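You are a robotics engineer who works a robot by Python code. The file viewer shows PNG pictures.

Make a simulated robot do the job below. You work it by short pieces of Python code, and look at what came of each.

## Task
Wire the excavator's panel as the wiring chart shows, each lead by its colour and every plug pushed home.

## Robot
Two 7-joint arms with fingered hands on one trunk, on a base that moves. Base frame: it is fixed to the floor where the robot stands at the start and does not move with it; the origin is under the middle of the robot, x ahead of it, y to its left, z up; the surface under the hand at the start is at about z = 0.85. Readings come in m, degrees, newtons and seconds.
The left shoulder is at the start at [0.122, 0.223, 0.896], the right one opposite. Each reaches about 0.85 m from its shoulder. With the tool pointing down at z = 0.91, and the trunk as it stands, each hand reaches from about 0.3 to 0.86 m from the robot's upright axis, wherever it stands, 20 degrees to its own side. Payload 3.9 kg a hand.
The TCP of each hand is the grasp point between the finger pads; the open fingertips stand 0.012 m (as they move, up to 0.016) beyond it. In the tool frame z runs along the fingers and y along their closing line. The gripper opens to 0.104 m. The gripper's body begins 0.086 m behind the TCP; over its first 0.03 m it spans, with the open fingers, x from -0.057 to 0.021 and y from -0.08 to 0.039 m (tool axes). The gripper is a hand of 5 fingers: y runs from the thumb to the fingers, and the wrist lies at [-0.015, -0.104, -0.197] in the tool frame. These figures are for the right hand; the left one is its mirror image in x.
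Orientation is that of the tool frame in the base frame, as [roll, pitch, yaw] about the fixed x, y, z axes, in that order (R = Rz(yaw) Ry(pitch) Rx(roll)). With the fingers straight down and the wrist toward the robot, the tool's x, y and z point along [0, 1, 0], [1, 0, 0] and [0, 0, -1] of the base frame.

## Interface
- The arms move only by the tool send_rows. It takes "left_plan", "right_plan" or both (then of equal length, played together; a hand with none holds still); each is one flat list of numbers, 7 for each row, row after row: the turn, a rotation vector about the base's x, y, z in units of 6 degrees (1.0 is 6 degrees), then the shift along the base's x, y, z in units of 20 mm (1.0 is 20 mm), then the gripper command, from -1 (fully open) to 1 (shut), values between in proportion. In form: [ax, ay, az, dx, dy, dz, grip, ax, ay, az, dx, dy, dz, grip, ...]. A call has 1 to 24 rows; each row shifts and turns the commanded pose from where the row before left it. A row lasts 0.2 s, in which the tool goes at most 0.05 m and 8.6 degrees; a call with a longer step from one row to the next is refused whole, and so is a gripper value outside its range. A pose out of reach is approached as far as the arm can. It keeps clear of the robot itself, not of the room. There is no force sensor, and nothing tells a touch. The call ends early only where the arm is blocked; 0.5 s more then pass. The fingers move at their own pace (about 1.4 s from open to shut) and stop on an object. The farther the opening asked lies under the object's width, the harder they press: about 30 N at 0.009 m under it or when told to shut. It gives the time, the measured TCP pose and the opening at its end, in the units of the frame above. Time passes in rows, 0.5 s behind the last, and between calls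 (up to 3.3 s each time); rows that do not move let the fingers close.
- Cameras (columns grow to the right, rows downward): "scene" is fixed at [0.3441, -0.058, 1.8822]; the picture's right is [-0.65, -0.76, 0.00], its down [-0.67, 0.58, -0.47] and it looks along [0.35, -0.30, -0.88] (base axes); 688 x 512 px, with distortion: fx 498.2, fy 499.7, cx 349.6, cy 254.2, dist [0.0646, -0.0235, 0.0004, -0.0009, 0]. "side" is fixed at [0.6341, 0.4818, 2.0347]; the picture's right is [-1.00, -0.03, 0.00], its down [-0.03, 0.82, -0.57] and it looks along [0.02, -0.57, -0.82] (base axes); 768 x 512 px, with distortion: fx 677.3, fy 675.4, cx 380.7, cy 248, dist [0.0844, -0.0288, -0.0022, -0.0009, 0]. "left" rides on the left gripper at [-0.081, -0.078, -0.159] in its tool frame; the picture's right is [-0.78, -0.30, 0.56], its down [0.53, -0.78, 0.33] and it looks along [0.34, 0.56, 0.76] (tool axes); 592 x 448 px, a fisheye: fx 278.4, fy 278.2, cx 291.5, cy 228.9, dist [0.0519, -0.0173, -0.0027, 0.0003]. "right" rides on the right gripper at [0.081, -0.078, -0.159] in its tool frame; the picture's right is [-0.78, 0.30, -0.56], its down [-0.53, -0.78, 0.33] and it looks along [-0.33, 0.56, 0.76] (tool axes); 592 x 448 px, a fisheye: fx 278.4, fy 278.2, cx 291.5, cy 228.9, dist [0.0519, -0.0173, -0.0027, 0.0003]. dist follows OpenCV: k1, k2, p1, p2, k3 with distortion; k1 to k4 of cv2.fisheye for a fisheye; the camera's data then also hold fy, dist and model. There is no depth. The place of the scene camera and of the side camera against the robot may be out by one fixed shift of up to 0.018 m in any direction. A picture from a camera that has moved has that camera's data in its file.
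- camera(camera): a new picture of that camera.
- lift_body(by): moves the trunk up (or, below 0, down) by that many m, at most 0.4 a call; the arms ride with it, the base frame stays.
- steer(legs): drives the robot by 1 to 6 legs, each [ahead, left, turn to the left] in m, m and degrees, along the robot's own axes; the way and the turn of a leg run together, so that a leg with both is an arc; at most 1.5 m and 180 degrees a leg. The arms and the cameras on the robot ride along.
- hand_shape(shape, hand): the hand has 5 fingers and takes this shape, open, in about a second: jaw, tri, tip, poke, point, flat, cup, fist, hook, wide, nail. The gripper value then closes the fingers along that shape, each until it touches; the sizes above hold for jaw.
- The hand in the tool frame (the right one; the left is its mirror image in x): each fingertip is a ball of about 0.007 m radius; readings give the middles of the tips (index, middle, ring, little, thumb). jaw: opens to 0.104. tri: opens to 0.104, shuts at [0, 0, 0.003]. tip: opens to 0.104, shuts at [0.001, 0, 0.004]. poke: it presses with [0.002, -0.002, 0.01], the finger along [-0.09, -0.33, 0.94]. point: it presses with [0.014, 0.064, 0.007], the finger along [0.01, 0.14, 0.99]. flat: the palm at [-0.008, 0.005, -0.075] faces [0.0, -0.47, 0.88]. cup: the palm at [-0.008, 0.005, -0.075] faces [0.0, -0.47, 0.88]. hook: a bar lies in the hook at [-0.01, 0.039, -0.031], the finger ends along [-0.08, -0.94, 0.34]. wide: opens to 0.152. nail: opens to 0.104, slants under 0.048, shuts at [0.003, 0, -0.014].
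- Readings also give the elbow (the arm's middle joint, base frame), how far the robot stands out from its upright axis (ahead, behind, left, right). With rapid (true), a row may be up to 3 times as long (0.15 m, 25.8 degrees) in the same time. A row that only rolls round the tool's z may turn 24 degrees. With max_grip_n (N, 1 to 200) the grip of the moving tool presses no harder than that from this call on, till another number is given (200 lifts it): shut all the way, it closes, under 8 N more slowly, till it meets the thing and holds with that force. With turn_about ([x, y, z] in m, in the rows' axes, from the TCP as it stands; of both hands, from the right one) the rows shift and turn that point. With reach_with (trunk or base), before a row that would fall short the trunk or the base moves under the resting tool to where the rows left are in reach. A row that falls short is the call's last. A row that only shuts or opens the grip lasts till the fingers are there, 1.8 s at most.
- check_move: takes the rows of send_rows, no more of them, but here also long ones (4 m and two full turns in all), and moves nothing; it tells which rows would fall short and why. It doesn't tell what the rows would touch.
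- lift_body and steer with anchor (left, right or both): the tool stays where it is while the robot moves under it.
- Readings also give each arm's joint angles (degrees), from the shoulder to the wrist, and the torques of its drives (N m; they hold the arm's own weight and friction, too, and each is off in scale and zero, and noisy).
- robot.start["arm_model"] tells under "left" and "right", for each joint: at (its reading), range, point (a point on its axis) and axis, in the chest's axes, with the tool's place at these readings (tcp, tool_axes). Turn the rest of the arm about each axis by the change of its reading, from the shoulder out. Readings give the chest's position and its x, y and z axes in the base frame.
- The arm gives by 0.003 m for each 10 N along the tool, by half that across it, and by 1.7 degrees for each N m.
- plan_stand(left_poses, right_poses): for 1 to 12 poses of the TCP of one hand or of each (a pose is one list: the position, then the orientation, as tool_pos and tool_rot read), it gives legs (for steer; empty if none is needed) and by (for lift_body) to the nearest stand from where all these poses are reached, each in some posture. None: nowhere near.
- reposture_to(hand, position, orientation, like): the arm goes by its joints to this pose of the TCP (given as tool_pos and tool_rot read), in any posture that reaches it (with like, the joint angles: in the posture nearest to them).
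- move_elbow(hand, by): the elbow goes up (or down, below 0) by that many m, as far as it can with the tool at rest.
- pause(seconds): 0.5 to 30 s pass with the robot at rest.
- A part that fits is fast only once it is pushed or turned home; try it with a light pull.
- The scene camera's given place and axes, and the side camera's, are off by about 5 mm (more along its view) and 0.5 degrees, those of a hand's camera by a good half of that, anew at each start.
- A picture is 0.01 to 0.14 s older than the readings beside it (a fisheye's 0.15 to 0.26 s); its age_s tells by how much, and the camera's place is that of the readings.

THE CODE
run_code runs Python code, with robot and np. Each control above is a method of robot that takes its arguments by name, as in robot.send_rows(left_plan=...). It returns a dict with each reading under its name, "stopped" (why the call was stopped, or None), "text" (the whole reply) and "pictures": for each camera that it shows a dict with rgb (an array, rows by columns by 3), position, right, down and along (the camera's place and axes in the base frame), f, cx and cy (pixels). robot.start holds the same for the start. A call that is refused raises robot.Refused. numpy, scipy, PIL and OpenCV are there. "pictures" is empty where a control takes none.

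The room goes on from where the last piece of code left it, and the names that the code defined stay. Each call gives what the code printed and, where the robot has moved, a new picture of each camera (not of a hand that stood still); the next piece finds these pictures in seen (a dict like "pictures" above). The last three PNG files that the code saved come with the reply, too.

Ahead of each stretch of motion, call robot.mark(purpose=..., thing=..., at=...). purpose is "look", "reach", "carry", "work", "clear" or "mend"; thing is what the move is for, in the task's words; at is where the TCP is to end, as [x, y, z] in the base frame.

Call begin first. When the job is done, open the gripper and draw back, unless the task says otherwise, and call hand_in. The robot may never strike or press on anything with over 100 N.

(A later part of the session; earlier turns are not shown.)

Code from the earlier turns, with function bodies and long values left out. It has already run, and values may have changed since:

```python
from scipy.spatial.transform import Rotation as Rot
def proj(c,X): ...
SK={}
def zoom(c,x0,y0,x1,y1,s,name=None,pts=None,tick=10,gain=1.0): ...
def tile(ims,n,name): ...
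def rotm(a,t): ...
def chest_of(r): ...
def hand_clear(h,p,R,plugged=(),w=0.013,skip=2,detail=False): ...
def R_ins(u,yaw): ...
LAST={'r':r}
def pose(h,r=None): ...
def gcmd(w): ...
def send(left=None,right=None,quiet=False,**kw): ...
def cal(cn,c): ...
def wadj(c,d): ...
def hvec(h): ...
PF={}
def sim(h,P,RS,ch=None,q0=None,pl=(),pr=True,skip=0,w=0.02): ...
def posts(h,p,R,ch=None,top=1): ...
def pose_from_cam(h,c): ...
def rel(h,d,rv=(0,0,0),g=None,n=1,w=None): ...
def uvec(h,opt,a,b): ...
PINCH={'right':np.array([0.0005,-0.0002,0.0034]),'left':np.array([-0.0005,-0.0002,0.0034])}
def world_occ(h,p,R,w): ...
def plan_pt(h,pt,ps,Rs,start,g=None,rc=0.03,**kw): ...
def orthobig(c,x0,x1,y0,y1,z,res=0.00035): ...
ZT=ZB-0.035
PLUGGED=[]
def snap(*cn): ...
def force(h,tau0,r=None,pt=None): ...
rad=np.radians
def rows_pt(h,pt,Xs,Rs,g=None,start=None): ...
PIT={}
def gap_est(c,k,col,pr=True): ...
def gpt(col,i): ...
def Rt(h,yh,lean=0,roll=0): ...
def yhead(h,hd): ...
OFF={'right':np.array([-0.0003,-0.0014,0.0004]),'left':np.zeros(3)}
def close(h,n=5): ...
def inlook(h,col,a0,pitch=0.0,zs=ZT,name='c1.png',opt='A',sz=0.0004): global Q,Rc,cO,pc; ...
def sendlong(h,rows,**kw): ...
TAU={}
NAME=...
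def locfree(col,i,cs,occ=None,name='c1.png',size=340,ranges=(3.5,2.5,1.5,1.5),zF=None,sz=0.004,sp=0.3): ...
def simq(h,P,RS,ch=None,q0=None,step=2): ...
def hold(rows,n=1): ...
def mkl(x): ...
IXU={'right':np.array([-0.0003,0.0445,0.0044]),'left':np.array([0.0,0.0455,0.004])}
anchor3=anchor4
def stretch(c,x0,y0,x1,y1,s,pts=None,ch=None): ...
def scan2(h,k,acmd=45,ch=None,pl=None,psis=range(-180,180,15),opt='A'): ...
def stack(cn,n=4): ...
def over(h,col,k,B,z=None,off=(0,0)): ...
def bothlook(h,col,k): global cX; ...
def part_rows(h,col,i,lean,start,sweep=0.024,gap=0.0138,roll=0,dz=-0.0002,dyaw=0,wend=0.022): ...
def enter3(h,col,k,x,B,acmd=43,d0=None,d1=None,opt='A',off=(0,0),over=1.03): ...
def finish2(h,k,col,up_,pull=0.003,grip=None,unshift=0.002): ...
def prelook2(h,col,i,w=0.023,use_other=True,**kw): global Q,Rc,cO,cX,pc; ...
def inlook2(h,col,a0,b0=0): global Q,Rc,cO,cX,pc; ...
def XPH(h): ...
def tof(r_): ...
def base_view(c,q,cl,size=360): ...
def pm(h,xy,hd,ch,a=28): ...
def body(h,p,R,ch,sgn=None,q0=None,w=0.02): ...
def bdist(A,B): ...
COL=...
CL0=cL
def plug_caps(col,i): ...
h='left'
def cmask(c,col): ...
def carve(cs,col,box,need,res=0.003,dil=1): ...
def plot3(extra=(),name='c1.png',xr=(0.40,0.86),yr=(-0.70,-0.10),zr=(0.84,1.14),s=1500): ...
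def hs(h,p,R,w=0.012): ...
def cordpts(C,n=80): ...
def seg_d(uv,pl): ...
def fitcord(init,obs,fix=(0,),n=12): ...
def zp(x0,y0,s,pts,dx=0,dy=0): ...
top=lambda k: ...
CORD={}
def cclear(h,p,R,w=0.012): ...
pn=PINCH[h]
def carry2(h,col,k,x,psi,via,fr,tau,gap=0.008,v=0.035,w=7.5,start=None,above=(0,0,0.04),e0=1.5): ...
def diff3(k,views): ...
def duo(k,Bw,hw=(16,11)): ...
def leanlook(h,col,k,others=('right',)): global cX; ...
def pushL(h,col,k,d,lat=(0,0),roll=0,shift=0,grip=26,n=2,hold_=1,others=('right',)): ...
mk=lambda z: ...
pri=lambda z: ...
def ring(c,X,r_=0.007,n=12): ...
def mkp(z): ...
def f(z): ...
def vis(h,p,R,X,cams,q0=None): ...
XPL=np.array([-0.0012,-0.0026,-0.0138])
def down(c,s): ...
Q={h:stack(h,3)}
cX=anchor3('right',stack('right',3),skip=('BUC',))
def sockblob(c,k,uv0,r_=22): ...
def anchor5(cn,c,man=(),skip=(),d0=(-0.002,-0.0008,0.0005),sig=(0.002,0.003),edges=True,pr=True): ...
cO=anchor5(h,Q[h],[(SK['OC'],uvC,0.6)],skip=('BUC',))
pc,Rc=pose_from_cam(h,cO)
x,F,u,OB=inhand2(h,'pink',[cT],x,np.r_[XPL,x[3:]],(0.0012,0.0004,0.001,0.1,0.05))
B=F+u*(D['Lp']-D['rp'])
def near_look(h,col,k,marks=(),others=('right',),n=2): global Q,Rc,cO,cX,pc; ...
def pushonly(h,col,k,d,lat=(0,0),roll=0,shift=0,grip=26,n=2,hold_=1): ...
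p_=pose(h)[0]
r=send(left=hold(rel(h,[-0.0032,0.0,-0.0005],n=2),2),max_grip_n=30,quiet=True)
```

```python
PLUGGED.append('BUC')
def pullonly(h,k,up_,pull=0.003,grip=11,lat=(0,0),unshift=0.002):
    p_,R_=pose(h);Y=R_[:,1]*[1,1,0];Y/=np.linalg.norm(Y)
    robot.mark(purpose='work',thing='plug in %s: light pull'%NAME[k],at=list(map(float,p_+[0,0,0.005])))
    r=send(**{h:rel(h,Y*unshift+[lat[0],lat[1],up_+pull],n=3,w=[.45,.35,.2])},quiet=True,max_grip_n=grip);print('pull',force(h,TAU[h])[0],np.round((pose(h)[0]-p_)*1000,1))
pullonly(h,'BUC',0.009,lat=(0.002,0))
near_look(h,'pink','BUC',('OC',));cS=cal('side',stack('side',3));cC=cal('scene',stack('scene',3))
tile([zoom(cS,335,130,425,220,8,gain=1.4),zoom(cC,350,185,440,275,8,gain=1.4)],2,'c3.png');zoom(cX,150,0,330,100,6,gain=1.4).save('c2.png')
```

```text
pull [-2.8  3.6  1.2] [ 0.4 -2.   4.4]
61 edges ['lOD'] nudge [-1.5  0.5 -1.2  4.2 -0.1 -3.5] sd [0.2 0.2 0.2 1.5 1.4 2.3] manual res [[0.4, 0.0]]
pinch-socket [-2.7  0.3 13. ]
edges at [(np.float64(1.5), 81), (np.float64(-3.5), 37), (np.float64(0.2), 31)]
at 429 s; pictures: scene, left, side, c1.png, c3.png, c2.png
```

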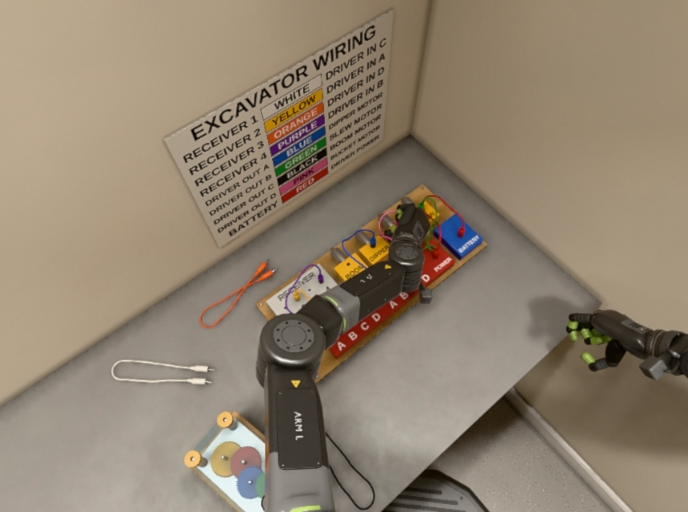

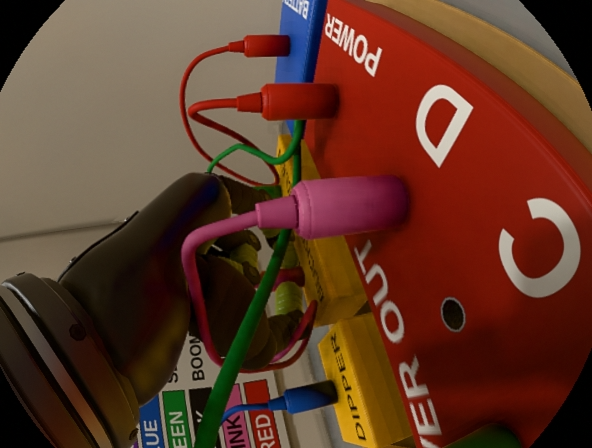

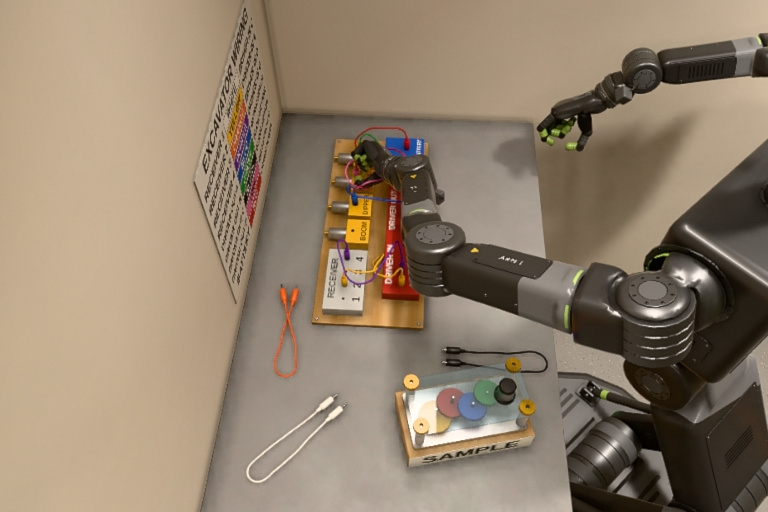

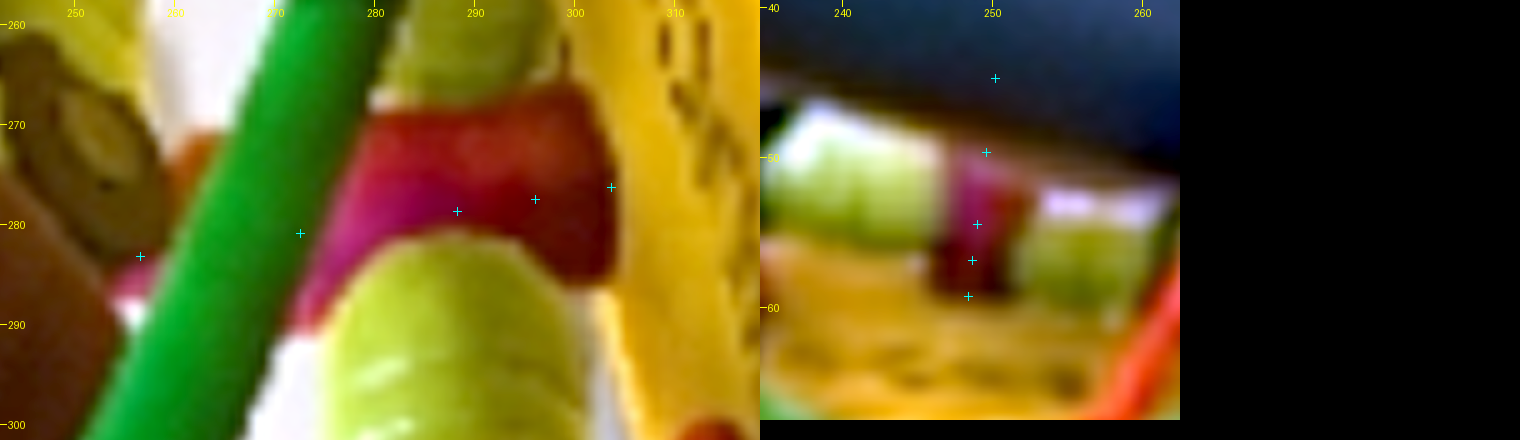

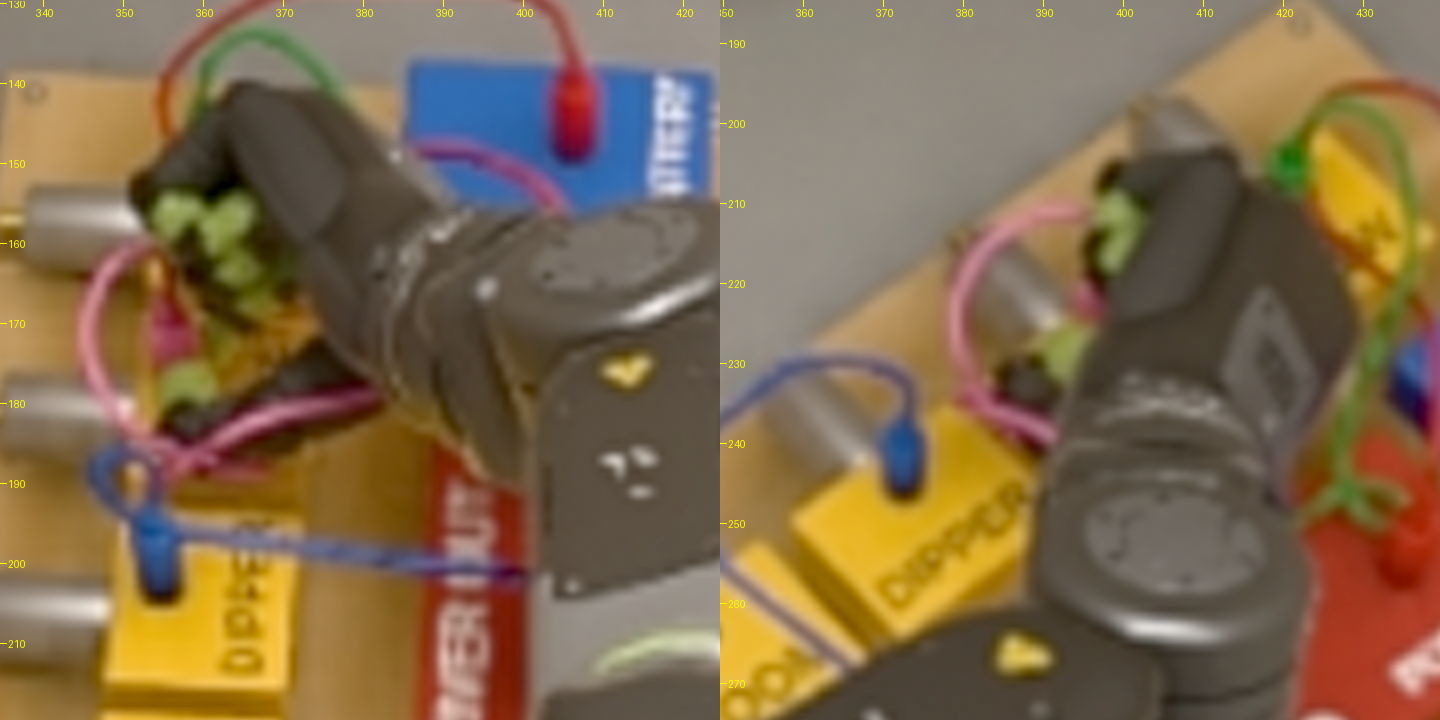

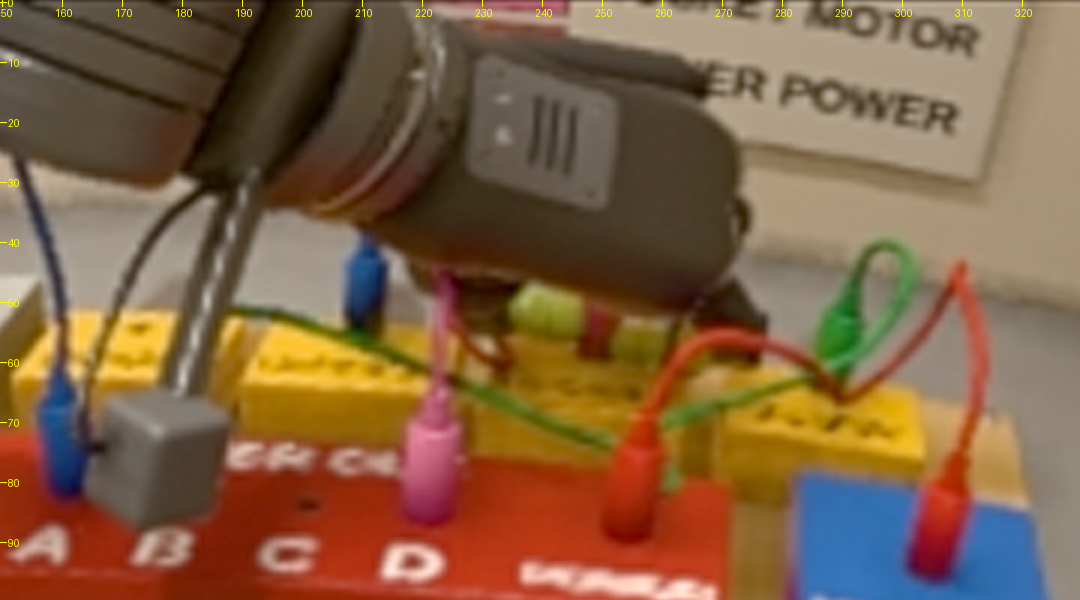

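```python
r=send(left=rel(h,[0,0,0.002],n=1),quiet=True);print('pull',force(h,TAU[h])[0])
g=gcmd(0.019);p_=pose(h)[0]
rows=np.r_[rel(h,[0,0,0],g=g),rel(h,[-0.012,0,0.003],g=g),rel(h,[-0.01,-0.008,0.012],g=g),rel(h,[-0.002,-0.012,0.022],g=g),rel(h,[0,-0.004,0.018],g=g)]
Pq=pc+np.cumsum(rows[:,3:6],0)*0.02;sim(h,Pq,[Rc]*5,pl=PLUGGED[:-1],w=0.019);print([cclear(h,p,Rc,0.019) for p in Pq])
robot.mark(purpose='clear',thing='pink plug in the bucket motor',at=list(map(float,Pq[-1])))
r=send(left=rows)
Q=snap(h,'right');cS=cal('side',stack('side',2));cC=cal('scene',stack('scene',2))
tile([zoom(cS,335,120,425,210,8,gain=1.4),zoom(cC,350,175,440,265,8,gain=1.4)],2,'c3.png');zoom(Q['right'],150,0,330,100,6,gain=1.4).save('c2.png')
```

```text
pull [-2.6  2.7 -4.7]
left 5 rows; joint margin [41 41 41 40 40] 
 arm [119 122 130 143 149] 
 hand [ 5  8 20 31 41] 
 q end [ 75.  17. -97.  62.  17. -43.  26.]
[{'green': 7, 'blue': -7}, {'green': 5, 'blue': 1}, {'green': 5, 'blue': 19}, {'green': 17, 'blue': 40}, {'green': 26, 'blue': 54}]
t 432.0 stopped: None chest [0.1127, -0.0826, 1.2551] base [0.1312, -0.1003, -45.7]
left [0.7048, -0.5298, 0.9468] [173.3, -47.6, 4.3] open 0.0195 
   q [76.2, 16.9, -98.6, 62.9, 18.0, -43.6, 26.8] elbow [0.5687, -0.1248, 1.1737] 
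   tips [-0.0029, 0.0172, -0.0141] [-0.002, -0.017, -0.0145] tau [19.5, 0.99, 5.85, 1.16, -0.57, 0.01, 0.15]
at 432 s; pictures: scene, left, side, c3.png, c2.png
```

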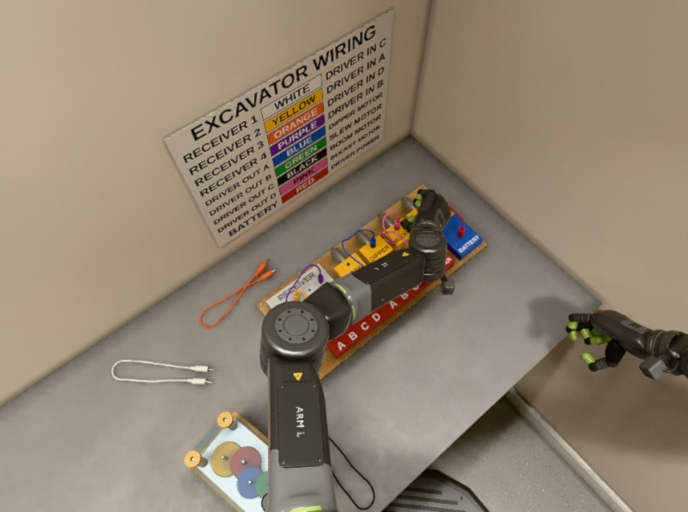

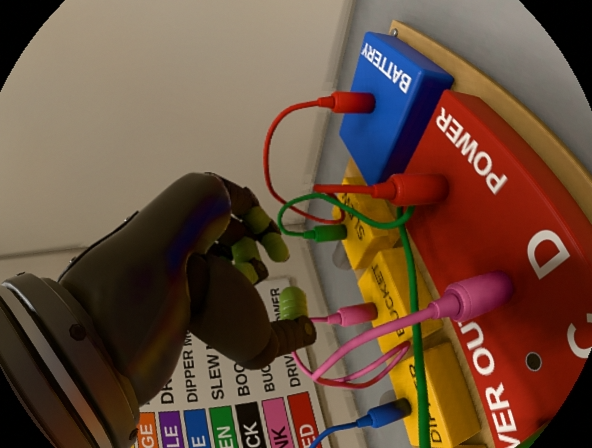

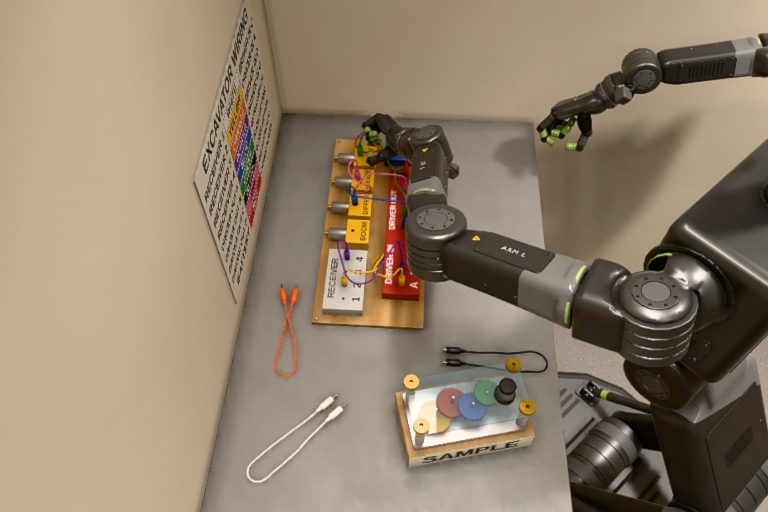

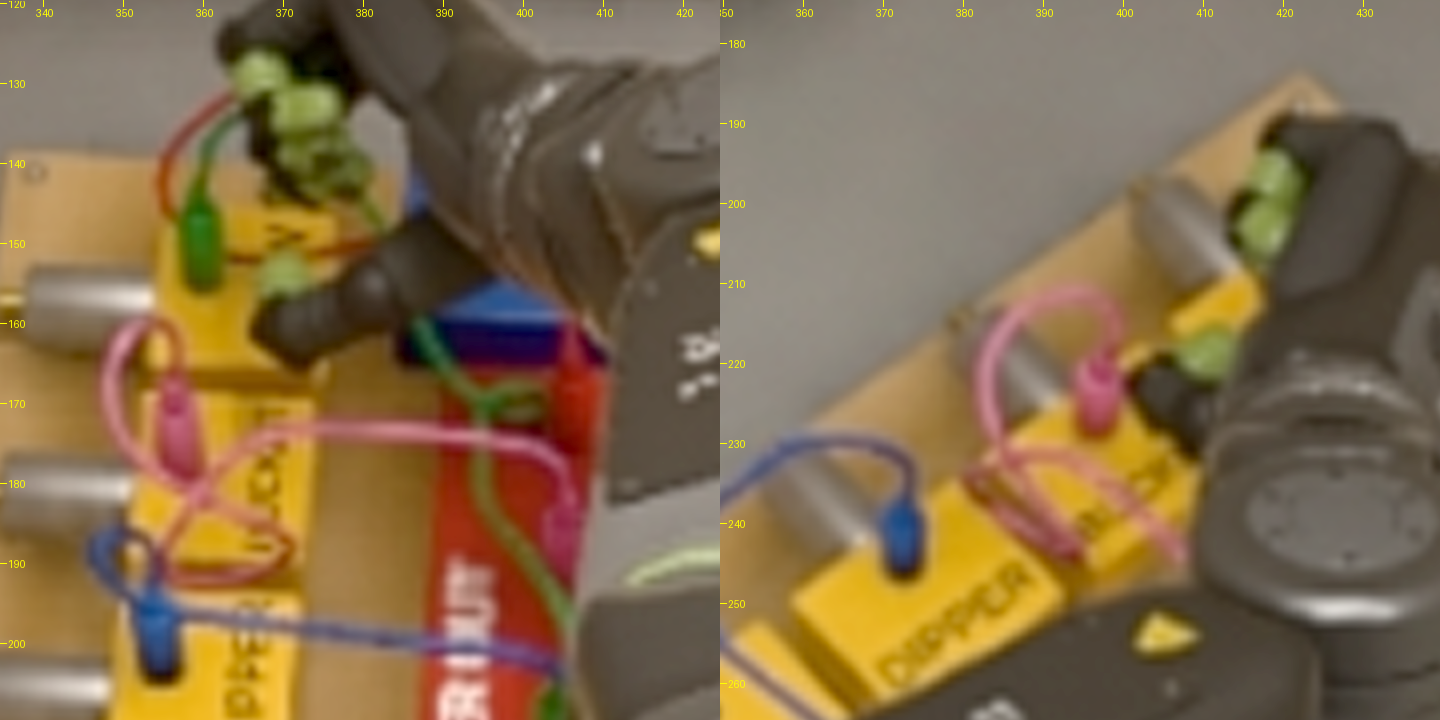

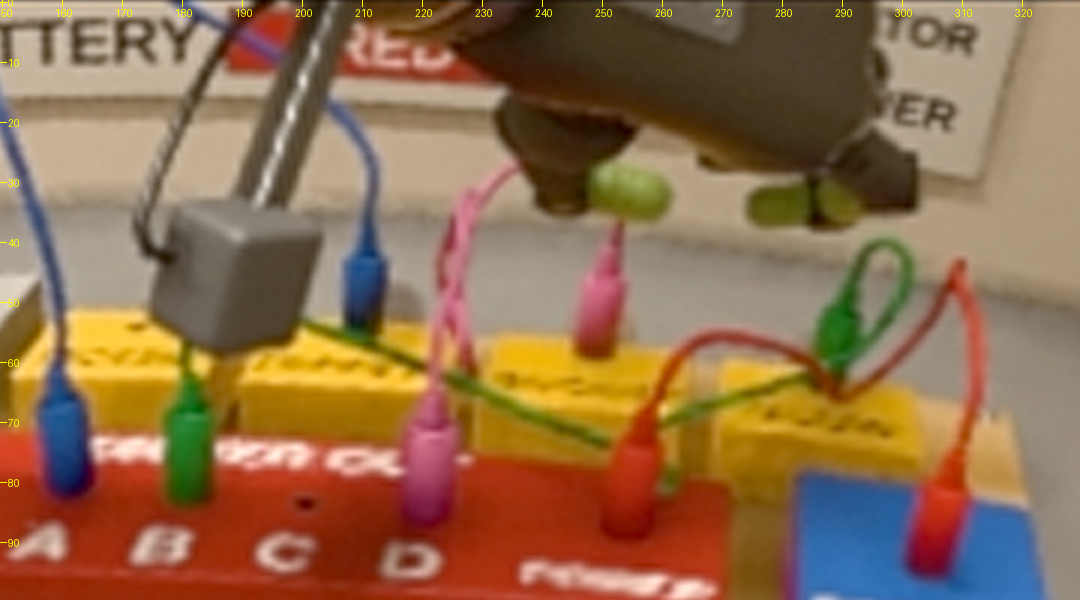

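```python
Q={h:stack(h,3)};c0=wadj(cal(h,Q[h]),cO['nudge']);cO=anchor5(h,Q[h],[(SK['OC'],sockblob(c0,'OC',proj(c0,SK['OC'])[0]),0.6)],skip=('OC',));pc,Rc=pose_from_cam(h,cO)
cX=anchor3('right',stack('right',3))
for k in('BUC','DIP','SLEW','BAT','PW','OD'): print(k,end=' ');gap_est(cO,k,COL[k]);print('   right',end=' ');gap_est(cX,k,COL[k])
tile([base_view(cO,k,COL[k],400) for k in('BUC','DIP','SLEW','BAT','PW','OD')],3,'c1.png')
```

```text
118 edges ['l0BUC'] nudge [-4.3 -1.7 -3.9  2.2  0.9  6.2] sd [0.2 0.4 0.3 1.8 1.7 1.7] manual res [[-0.6, 0.1]]
BUC edges at [(np.float64(1.2), 84), (np.float64(-0.5), 25), (np.float64(3.7), 16)]
   right edges at [(np.float64(1.6), 34), (np.float64(-5.4), 22), (np.float64(8.5), 16)]
DIP edges at [(np.float64(1.1), 89), (np.float64(-4.3), 53), (np.float64(-5.3), 42)]
   right edges at [(np.float64(-3.3), 36), (np.float64(-1.2), 21), (np.float64(-5.6), 20)]
SLEW edges at [(np.float64(0.9), 63), (np.float64(-1.2), 18), (np.float64(-2.9), 13)]
   right edges at [(np.float64(11.7), 24), (np.float64(1.7), 19), (np.float64(-0.7), 18)]
BAT edges at [(np.float64(1.2), 70), (np.float64(9.8), 12), (np.float64(8.5), 10)]
   right edges at [(np.float64(1.2), 28), (np.float64(2.8), 24), (np.float64(-0.4), 19)]
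PW edges at [(np.float64(0.9), 22), (np.float64(2.2), 17), (np.float64(-0.1), 12)]
   right edges at [(np.float64(1.1), 28), (np.float64(10.6), 8), (np.float64(4.2), 8)]
OD edges at [(np.float64(-1.3), 24), (np.float64(3.7), 15), (np.float64(5.7), 13)]
   right edges at [(np.float64(-5.5), 17), (np.float64(2.4), 16), (np.float64(-0.1), 15)]
at 432 s; pictures: c1.png
```

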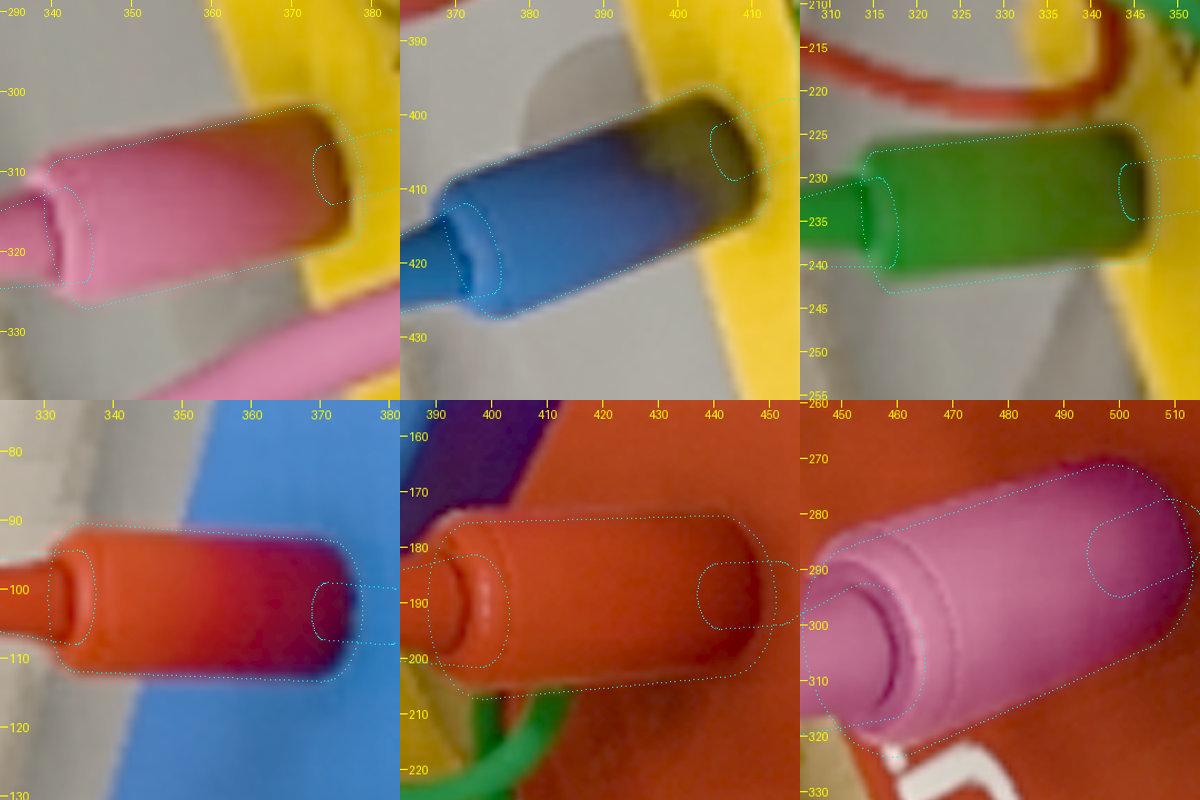

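```python
CORD['pink']=cordpts(np.array([top('OD'),(0.615,-0.467,0.945),(0.64,-0.468,0.955),(0.69,-0.465,0.95),(0.725,-0.455,0.925),(0.715,-0.47,0.89),(0.69,-0.48,0.895),(0.72,-0.47,0.93),(0.735,-0.48,0.955),(0.725,-0.50,0.95),top('BUC')]))
for ac in(30,37,43,50,57):
    print(ac,end=' ');scan2('left','OC',ac,psis=range(-75,-10,7))
for ac in(37,43,50):
    print(ac,end=' ');scan2('right','OC',ac,psis=range(15,75,7))
for psi in(-25,-32,-39,-46,-53,-60):
    R=R_ins(uvec(h,'A',rad(43),0),psi);p=SK['OC']+[0,0,0.014]-R@pn;print(psi,hand_clear(h,p,R,PLUGGED,0.012,2,True),cclear(h,p,R))
cS=cal('side',stack('side',4));cC=cal('scene',stack('scene',4));orthobig(cS,0.32,0.66,-0.22,0.06,0.857,0.0004).save('c1.png')
```

```text
30 left OC -75:m33-/h-13 -68:m29-/h-9 -61:m26-/h-6 -54:m23-/h-4 -47:m20-/h-1 -40:m17-/h3 -33:m10-/h0
37 left OC -75:m37-/h-12 -68:m33-/h-8 -61:m30-/h-5 -54:m27-/h-1 -47:m24-/h2 -40:m21-/h3 -33:m17-/h-0 -26:m9-/h-4
43 left OC -75:m41-/h-12 -68:m37-/h-8 -61:m34-/h-4 -54:m30-/h-0 -47:m26-/h3 -40:m23-/h4 -33:m20-/h0 -26:m16-/h-3 -19:m8-/h-5
50 left OC -75:m45-/h-11 -68:m41-/h-7 -61:m37-/h-3 -54:m34-/h0 -47:m31-/h4 -40:m27-/h5 -33:m24-/h2 -26:m21-/h-0 -19:m17-/h-2 -12:m10-/h-3
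57 left OC -75:m48-/h-10 -68:m45-/h-7 -61:m41-/h-3 -54:m38-/h1 -47:m34-/h5 -40:m31-/h7 -33:m28-/h5 -26:m25-/h3 -19:m22-/h2 -12:m19-/h1
37 right OC 15:m19-/h-8 22:m23-/h-5 29:m26-/h-1 36:m28-/h0 43:m30-/h-1 50:m32-/h-1 57:m33-/h-4 64:m33-/h-8 71:m32-/h-12
43 right OC 15:m20-/h-6 22:m23-/h-3 29:m26-/h-0 36:m28-/h3 43:m30-/h3 50:m31-/h0 57:m31-/h-3 64:m31-/h-7 71:m30-/h-11
50 right OC 15:m21-/h-2 22:m24-/h-1 29:m26-/h1 36:m28-/h4 43:m29-/h5 50:m29-/h1 57:m29-/h-3 64:m29-/h-7 71:m27-/h-10
-25 {'blocks': (10.2, 6), 'plugs': (-4.3, 28)} {'green': -7, 'blue': 50, 'pink': -6}
-32 {'blocks': (10.2, 6), 'plugs': (-1.1, 28)} {'green': -5, 'blue': 50, 'pink': -3}
-39 {'blocks': (10.2, 6), 'plugs': (2.3, 28)} {'green': -6, 'blue': 46, 'pink': 1}
-46 {'blocks': (10.2, 6), 'plugs': (4.0, 2)} {'green': -5, 'blue': 42, 'pink': 4}
-53 {'blocks': (10.2, 6), 'plugs': (0.2, 2)} {'green': -4, 'blue': 38, 'pink': 4}
-60 {'blocks': (10.2, 6), 'plugs': (-3.5, 2)} {'green': -4, 'blue': 35, 'pink': 0}
at 432 s; pictures: c1.png
```

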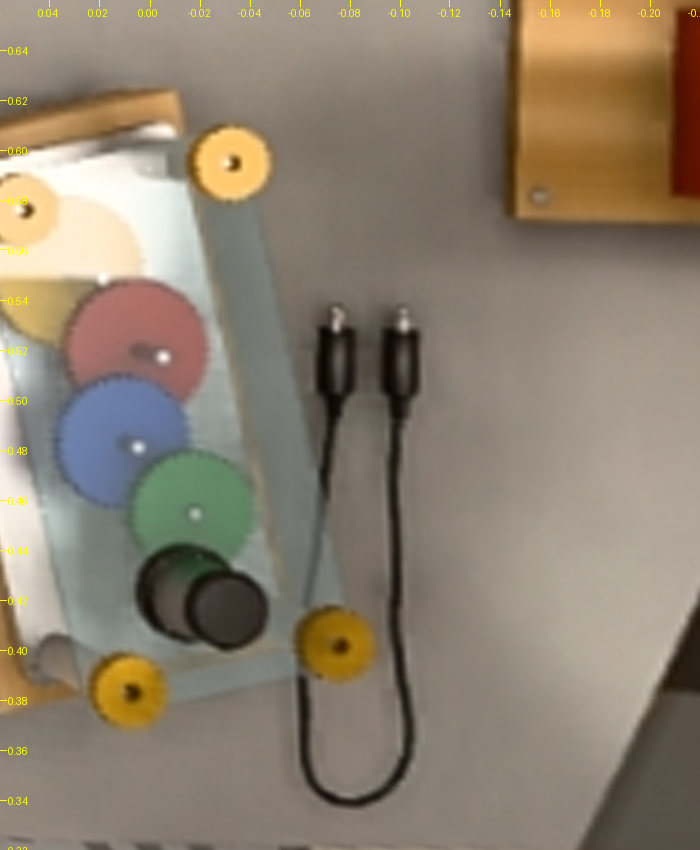

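```python
PF['black',0]=(np.array([0.529,-0.1015,ZT+0.00675]),0.0);PF['black',1]=(np.array([0.529,-0.0757,ZT+0.00675]),0.0);PIT['black',0]=PIT['black',1]=0
ims=[]
for i in(0,1):
    try: ims+=locfree('black',i,[CL0,cS,cC],name=None,sz=0.0005,sp=0.02,size=300,zF=ZT+0.007)
    except Exception as e: print('ERR',e)
tile(ims,3,'c1.png');PIT['black',0]=PIT['black',1]=0
G=gpt('black',0)
for dy in(-30,-15,0,15,30):
  for a in(20,28):
    R=Rt(h,90+dy,a);print(dy,a,hand_clear(h,G-R@pn,R,PLUGGED,0.023,2,True));posts(h,G-R@pn,R)
```

```text
black 0 [ 0.5281 -0.1004  0.8568] [0.5 2.1] moved [-0.9  1.1 -1. ] [45, 46, 3] rms 0.64 pin over table 3.3
black 1 [ 0.5288 -0.0748  0.857 ] [-0.7  2.8] moved [-0.2  0.9 -0.8] [44, 47, 20] rms 0.86 pin over table 3.5
-30 20 {'table': (2.3, 6), 'gear': (13.8, 19)}
   [ -19.   -9.  -10.  127.  -54. -100.  104.] margin 14 clear 46 [0.2002 0.0703 0.9434]
   [-19.  -9. -10. 127. 126. 100. -76.] margin 14 clear 46 [0.2002 0.0703 0.9434]
-30 28 {'table': (1.7, 6), 'gear': (10.5, 19)}
   [-23.  -5. -13. 127. -54. -95. 115.] margin 17 clear 48 [0.2011 0.1026 0.9473]
   [-23.  -5. -13. 127. 126.  95. -65.] margin 17 clear 48 [0.2011 0.1026 0.9473]
-15 20 {'table': (2.3, 6), 'gear': (22.5, 3)}
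   [  78.   35. -128.  122.   65.  -99. -134.] margin 16 clear 86 [ 0.6123 -0.0246  1.186 ]
   [  78.   35. -128.  122. -115.   99.   46.] margin 16 clear 86 [ 0.6123 -0.0246  1.186 ]
-15 28 {'table': (1.7, 6), 'gear': (20.5, 3)}
   [  78.   31. -132.  122.   62. -102. -124.] margin 13 clear 78 [ 0.6046 -0.0492  1.1813]
   [  78.   31. -132.  122. -118.  102.   56.] margin 13 clear 78 [ 0.6046 -0.0492  1.1813]
0 20 {'table': (2.3, 6), 'gear': (20.5, 3)}
   [  80.   35. -127.  117.   76.  -95. -128.] margin 20 clear 106 [ 0.6128 -0.0298  1.1944]
   [  80.   35. -127.  117. -104.   95.   52.] margin 20 clear 106 [ 0.6128 -0.0298  1.1944]
0 28 {'table': (1.7, 6), 'gear': (19.6, 3)}
   [  80.   30. -131.  116.   74.  -97. -118.] margin 16 clear 104 [ 0.6045 -0.0566  1.1913]
   [  80.   30. -131.  116. -106.   97.   62.] margin 16 clear 104 [ 0.6045 -0.0566  1.1913]
15 20 {'table': (2.3, 6), 'gear': (21.8, 3)}
   [  82.   35. -127.  111.   86.  -91. -122.] margin 20 clear 119 [ 0.6144 -0.0296  1.2029]
   [  82.   35. -127.  111.  -94.   91.   58.] margin 20 clear 119 [ 0.6144 -0.0296  1.2029]
15 28 {'table': (1.7, 6), 'gear': (22.0, 3)}
   [  78.   32. -125.  111.   82.  -97. -114.] margin 18 clear 113 [ 0.6074 -0.0431  1.1853]
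   [  78.   32. -125.  111.  -98.   97.   66.] margin 18 clear 113 [ 0.6074 -0.0431  1.1853]
30 20 {'table': (2.3, 6), 'gear': (26.4, 3)}
   [  80.   38. -122.  106.   92.  -91. -117.] margin 24 clear 115 [ 0.6168 -0.0114  1.1951]
   [  80.   38. -122.  106.  -88.   91.   63.] margin 24 clear 115 [ 0.6168 -0.0114  1.1951]
30 28 {'table': (1.7, 6), 'gear': (27.6, 3)}
   [  80.   33. -125.  105.   92.  -93. -110.] margin 22 clear 123 [ 0.61   -0.0405  1.1944]
   [  80.   33. -125.  105.  -88.   93.   70.] margin 22 clear 123 [ 0.61   -0.0405  1.1944]
at 432 s; pictures: c1.png
```

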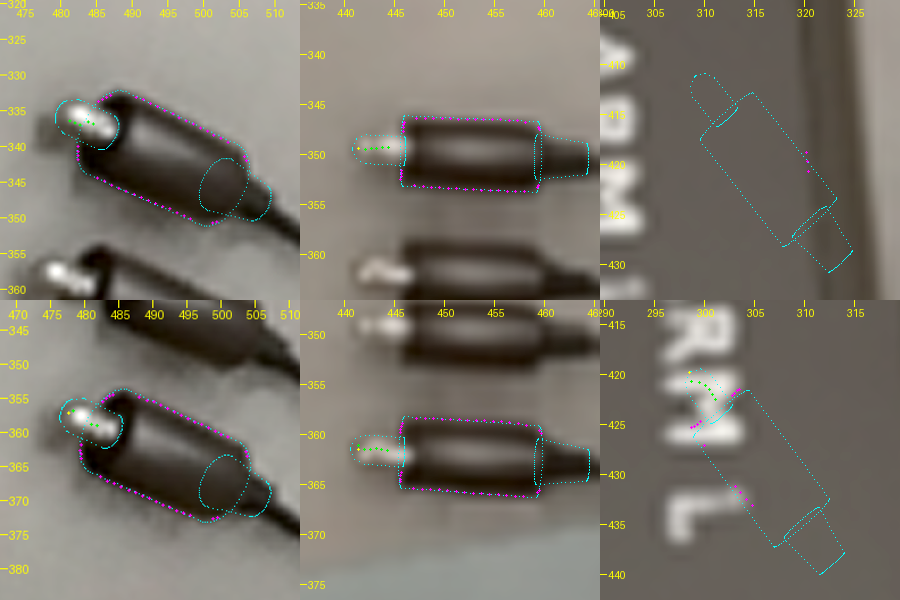

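```python
for i in(0,1): locfree('black',i,[CL0,cS],name=None,sz=0.0005,sp=0.02,zF=ZT+0.007);PIT['black',i]=0
st=(pc,Rc);ix=IXU[h];X=pc+Rc@ix;G=gpt('black',0);hd=PF['black',0][1];a=25;dy=10
Rg=Rt(h,yhead(h,hd)+dy,a);S0=G+hvec(rad(yhead(h,hd)))*0.013;S0[2]=ZT+0.0092
pts=[X+[-0.02,0,0.04],(0.585,-0.50,1.05),(0.52,-0.36,1.06),(0.50,-0.22,1.03),(0.505,-0.12,0.97),S0+[0,0,0.06],S0+[0,0,0.018]]
Rs=[Rc,Rt(h,-100,-32),Rt(h,-145,-5),Rt(h,-195,15),Rt(h,-240,a),Rg,Rg]
rows,P,RS=plan_pt(h,ix,pts,Rs,st,rc=0.05,e0=1.0,e1=2,g=gcmd(0.078),v=0.04,w=8.3);n=len(rows);rows[:,6]=np.interp(np.arange(n),[0,n*0.4,n*0.75],[gcmd(0.019),gcmd(0.019),gcmd(0.078)])
sim(h,P,RS,pl=PLUGGED);print([min(cclear(h,p,R).values()) for p,R in zip(P,RS)]);simq(h,P,RS,step=3)
RB=body('right',*pose('right'),chest_of(LAST['r']),q0=rad(LAST['r']['right_joint angles']))[0];print(min(round(1000*bdist(hs(h,p,R),RB)) for p,R in zip(P,RS)),np.abs(np.linalg.norm(rows[:,:3],axis=1)).max()*6,np.linalg.norm(rows[:,3:6],axis=1).max()*0.02)
big=np.r_[rows[:4],[np.r_[(Rot.from_rotvec(rad(6*rows[j+1,:3]))*Rot.from_rotvec(rad(6*rows[j,:3]))).as_rotvec(degrees=True)/6,rows[j,3:6]+rows[j+1,3:6],rows[j+1,6]] for j in range(4,n-1,2)]]
print(robot.check_move(left_plan=[float(v) for v in big.ravel()])['text'][:600])
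```

```text
black 0 [ 0.528  -0.1001  0.8574] [2.3 5.4] moved [-0.1  0.3  0.6] [47, 46] rms 0.78 pin over table 4.3
black 1 [ 0.5285 -0.0744  0.8576] [1.6 6.6] moved [-0.3  0.5  0.6] [43, 47] rms 0.71 pin over table 4.6
left 28 rows; joint margin [40 43 47 50 45 43 43 44 46 48 46 40 33 26 20 14  9  8  8  8 10 12 12 14 17 19 18 18] 
 arm [157 165 175 179 183 184 183 182 179 176 171 172 172 171 169 165 167 173 179 186 192 196 196 196 195 189 171 167] 
 hand [ 51  78  93 113 132 140 145 148 151 154 156 156 152 147 142 137 131 123 118 112 106 101  98  97  81  67  48  38] 
 q end [  89.   28. -129.  111.   92.  -94. -120.]
[21, 37, 60, 83, 90, 86, 82, 79, 77, 78, 79, 81, 83, 85, 89, 93, 99, 103, 109, 112, 117, 124, 130, 139, 149, 156, 146, 142]
0 [  78   17 -100   66   19  -47   28] m 40 dq 3
3 [ 88  29 -97  92  40 -54  19] m 50 dq 8
6 [ 90  41 -90 101  72 -52 -10] m 43 dq 13
9 [ 85  46 -82  96 104 -62 -47] m 48 dq 11
12 [ 84  44 -79  88 118 -82 -69] m 33 dq 7
15 [  81   40  -79   83  118 -101  -83] m 14 dq 6
18 [  88   37  -95   86  121 -107  -98] m 8 dq 7
21 [  97   32 -114   97  117 -103 -112] m 12 dq 6
24 [  97   30 -124  111  103  -98 -118] m 17 dq 6
27 [  89   28 -129  111   92  -94 -120] m 18 dq 1
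198 8.090339107624807 0.03898799789953331
every row is in reach
left fingertips at the last pose, as now bent (base frame): [[0.517, -0.116, 0.9], [0.497, -0.142, 0.924], [0.48, -0.149, 0.925], [0.468, -0.153, 0.926], [0.523, -0.15, 0.9]]
at 432 s; pictures: scene, side
```

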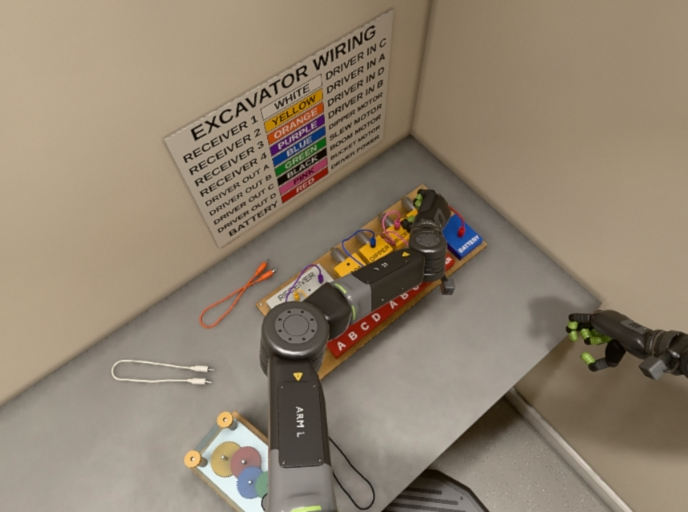

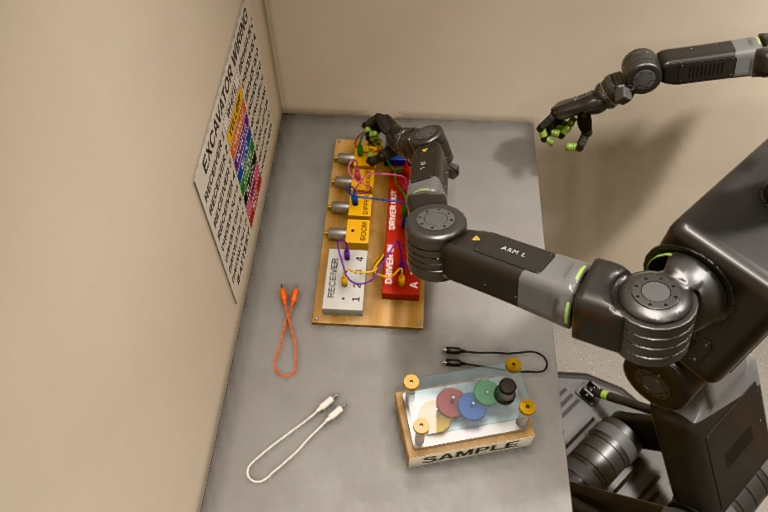

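```python
pts=[X+[-0.02,0,0.04],(0.585,-0.50,1.04),(0.52,-0.36,1.03),(0.50,-0.22,0.99),(0.505,-0.12,0.95),S0+[0,0,0.055],S0+[0,0,0.018]]
Rs=[Rc,Rt(h,-100,-32),Rt(h,-145,-12),Rt(h,-195,3),Rt(h,-240,17),Rg,Rg]
rows,P,RS=plan_pt(h,ix,pts,Rs,st,rc=0.05,e0=1.0,e1=2,g=gcmd(0.078),v=0.04,w=8.3);n=len(rows);rows[:,6]=np.interp(np.arange(n),[0,n*0.4,n*0.75],[gcmd(0.019),gcmd(0.019),gcmd(0.078)])
sim(h,P,RS,pl=PLUGGED);print([min(cclear(h,p,R).values()) for p,R in zip(P,RS)])
robot.mark(purpose='reach',thing='black plug',at=list(map(float,P[-1])))
r=sendlong(h,hold(rows),max_grip_n=20)
Q=snap(h);cO=anchor3(h,Q[h]);pc,Rc=pose_from_cam(h,cO);print(len(cO['obs']),np.round(cO['nudge']*1000,1),np.round(cO['sd']*1000,1))
```

```text
left 27 rows; joint margin [40 43 47 49 45 42 41 42 43 45 47 44 38 31 25 19 14 11 10 11 11 13 12 13 12 13 14] 
 arm [157 165 175 179 181 181 179 176 173 168 158 159 157 155 150 144 137 141 155 168 175 181 181 180 174 154 148] 
 hand [ 51  77  91 109 123 128 129 128 129 130 128 121 114 107 101  94  88  85  82  80  80  81  85  82  69  48  38] 
 q end [  82.   32. -120.  111.   87. -101. -120.]
[21, 37, 58, 80, 81, 74, 67, 62, 60, 61, 64, 68, 72, 78, 86, 92, 90, 93, 97, 99, 103, 110, 122, 139, 153, 146, 142]
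t 438.7 stopped: None chest [0.1126, -0.0808, 1.2584] base [0.1312, -0.1003, -45.7]
left [0.5241, -0.1314, 0.8844] [179.3, 24.9, -167.6] open 0.0771 
   q [85.1, 30.4, -123.6, 110.1, 89.2, -98.8, -120.6] elbow [0.6059, -0.0561, 1.2186] 
   tips [0.0003, 0.046, 0.0038] [0.0, -0.0473, 0.0029] tau [13.3, 1.32, 4.18, 2.21, 0.35, -0.69, 0.04]
(with 52 edges) 1 [-0.5 -1.3  2.  -0.5  0.1 -1.7] [0.4 0.5 0.5 2.6 2.4 1.5]
at 439 s; pictures: scene, left, side
```

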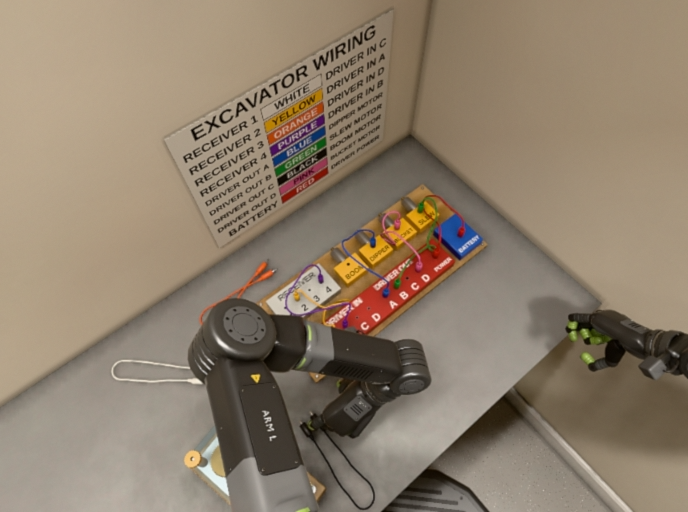

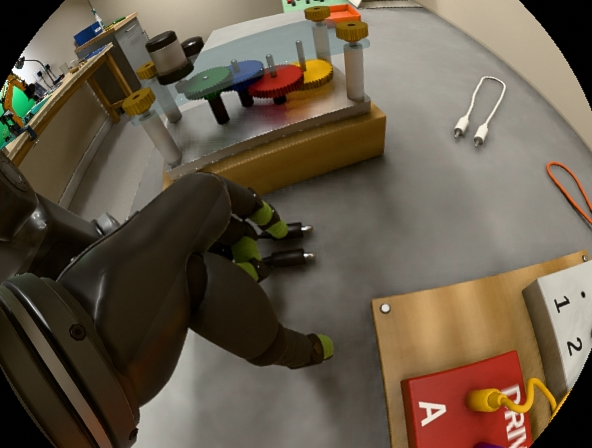

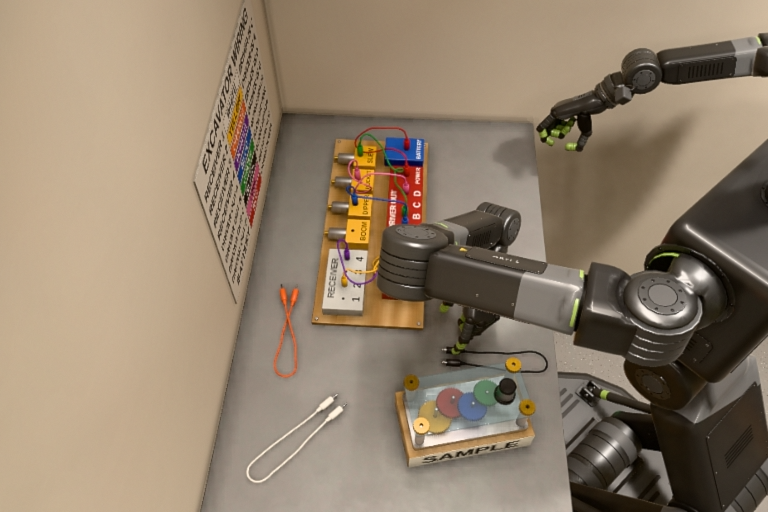

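```python
print(proj(cO,SK['s1']),list(cO['obs']))
ims=[]
for i in(0,1): ims+=locfree('black',i,[cO],occ=world_occ(h,pc,Rc,0.078),name=None,sz=0.0003,sp=0.02,zF=ZT+0.0068,size=380,ranges=(5,3.5,2.5,1.5))
cS=cal('side',stack('side',3));tp=pc+(np.array(LAST['r']['left_fingertips'])+OFF[h])@Rc.T
ims+=[zoom(cS,435,335,473,373,10,gain=1.6,pts=ring(cS,tp[0])+list(proj(cS,[PF['black',0][0],PF['black',1][0]]))),zoom(cO,372,295,400,323,13,pts=list(proj(cO,[SK['s1']])))]
tile(ims,4,'c1.png');print(tp[[0,4]])
```

```text
[[387.0904 305.3615]] ['lIA']
black 0 [ 0.529  -0.1019  0.8578] [-2.7 -0.1] moved [ 1.  -1.8  0.4] [47] rms 0.69 pin over table 4.0
black 1 [ 0.5294 -0.076   0.8578] [-1.8 -0.2] moved [ 0.9 -1.6  0.2] [40] rms 0.60 pin over table 4.0
[[ 0.5143 -0.0883  0.8829]
 [ 0.5346 -0.1793  0.8827]]
at 439 s; pictures: c1.png
```

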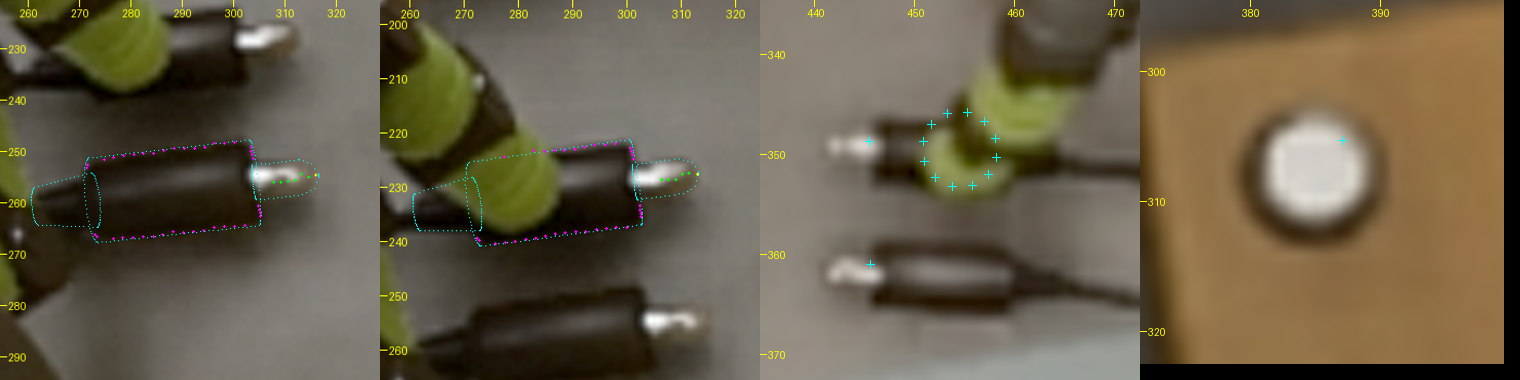

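```python
PIT['black',0]=0;G=gpt('black',0)
r2,P2,R2=part_rows(h,'black',0,27,(pc,Rc),gap=0.0131,dz=ZT+0.0067-G[2],dyaw=14,wend=0.023)
q=sim(h,P2,R2,pl=PLUGGED,w=0.022,skip=10);print([hand_clear(h,p,R,PLUGGED,0.05,0,True).get('gear') for p,R in zip(P2,R2)])
robot.mark(purpose='reach',thing='black plug',at=list(map(float,P2[-1])))
r=send(left=r2);close(h)
x,im=inlook(h,'black',27,name=None);im2=zoom(cO,220,190,360,310,5,gain=1.5);tile([im,im2],2,'c1.png')
```

```text
left 11 rows; joint margin [18 18 18 18 18 17 16 15 16 16 16] 
 arm [155 150 147 139 129 124 117 108 103 100  99] 
 hand [41 34 30 30 30 30 30 27 19 12 10] 
 q end [  79.   31. -129.  117.   71.  -99. -121.]
[None, None, None, None, None, (29.5, 3), (25.7, 3), (21.4, 3), (20.4, 3), (20.4, 3), (20.4, 3)]
t 441.4 stopped: None chest [0.112, -0.0816, 1.2618] base [0.1312, -0.1003, -45.7]
left [0.518, -0.099, 0.8447] [-179.9, 27.0, 177.4] open 0.0207 
   q [80.5, 29.1, -132.7, 116.8, 72.6, -95.8, -119.7] elbow [0.6037, -0.061, 1.1989] 
   tips [-0.004, 0.014, -0.0146] [-0.0029, -0.0156, -0.0169] tau [12.51, 1.19, 3.12, 3.25, 0.4, -0.81, 0.08]
closed: opening 0.0108 tips [-0.003, 0.0102, -0.0142] [-0.003, -0.0138, -0.0158]
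(with 41 edges) in hand [ -3.62  -2.11 -13.07] [27.2  0.2] 34 rms 0.54 pinch z 7.2
at 443 s; pictures: scene, left, side, c1.png
```

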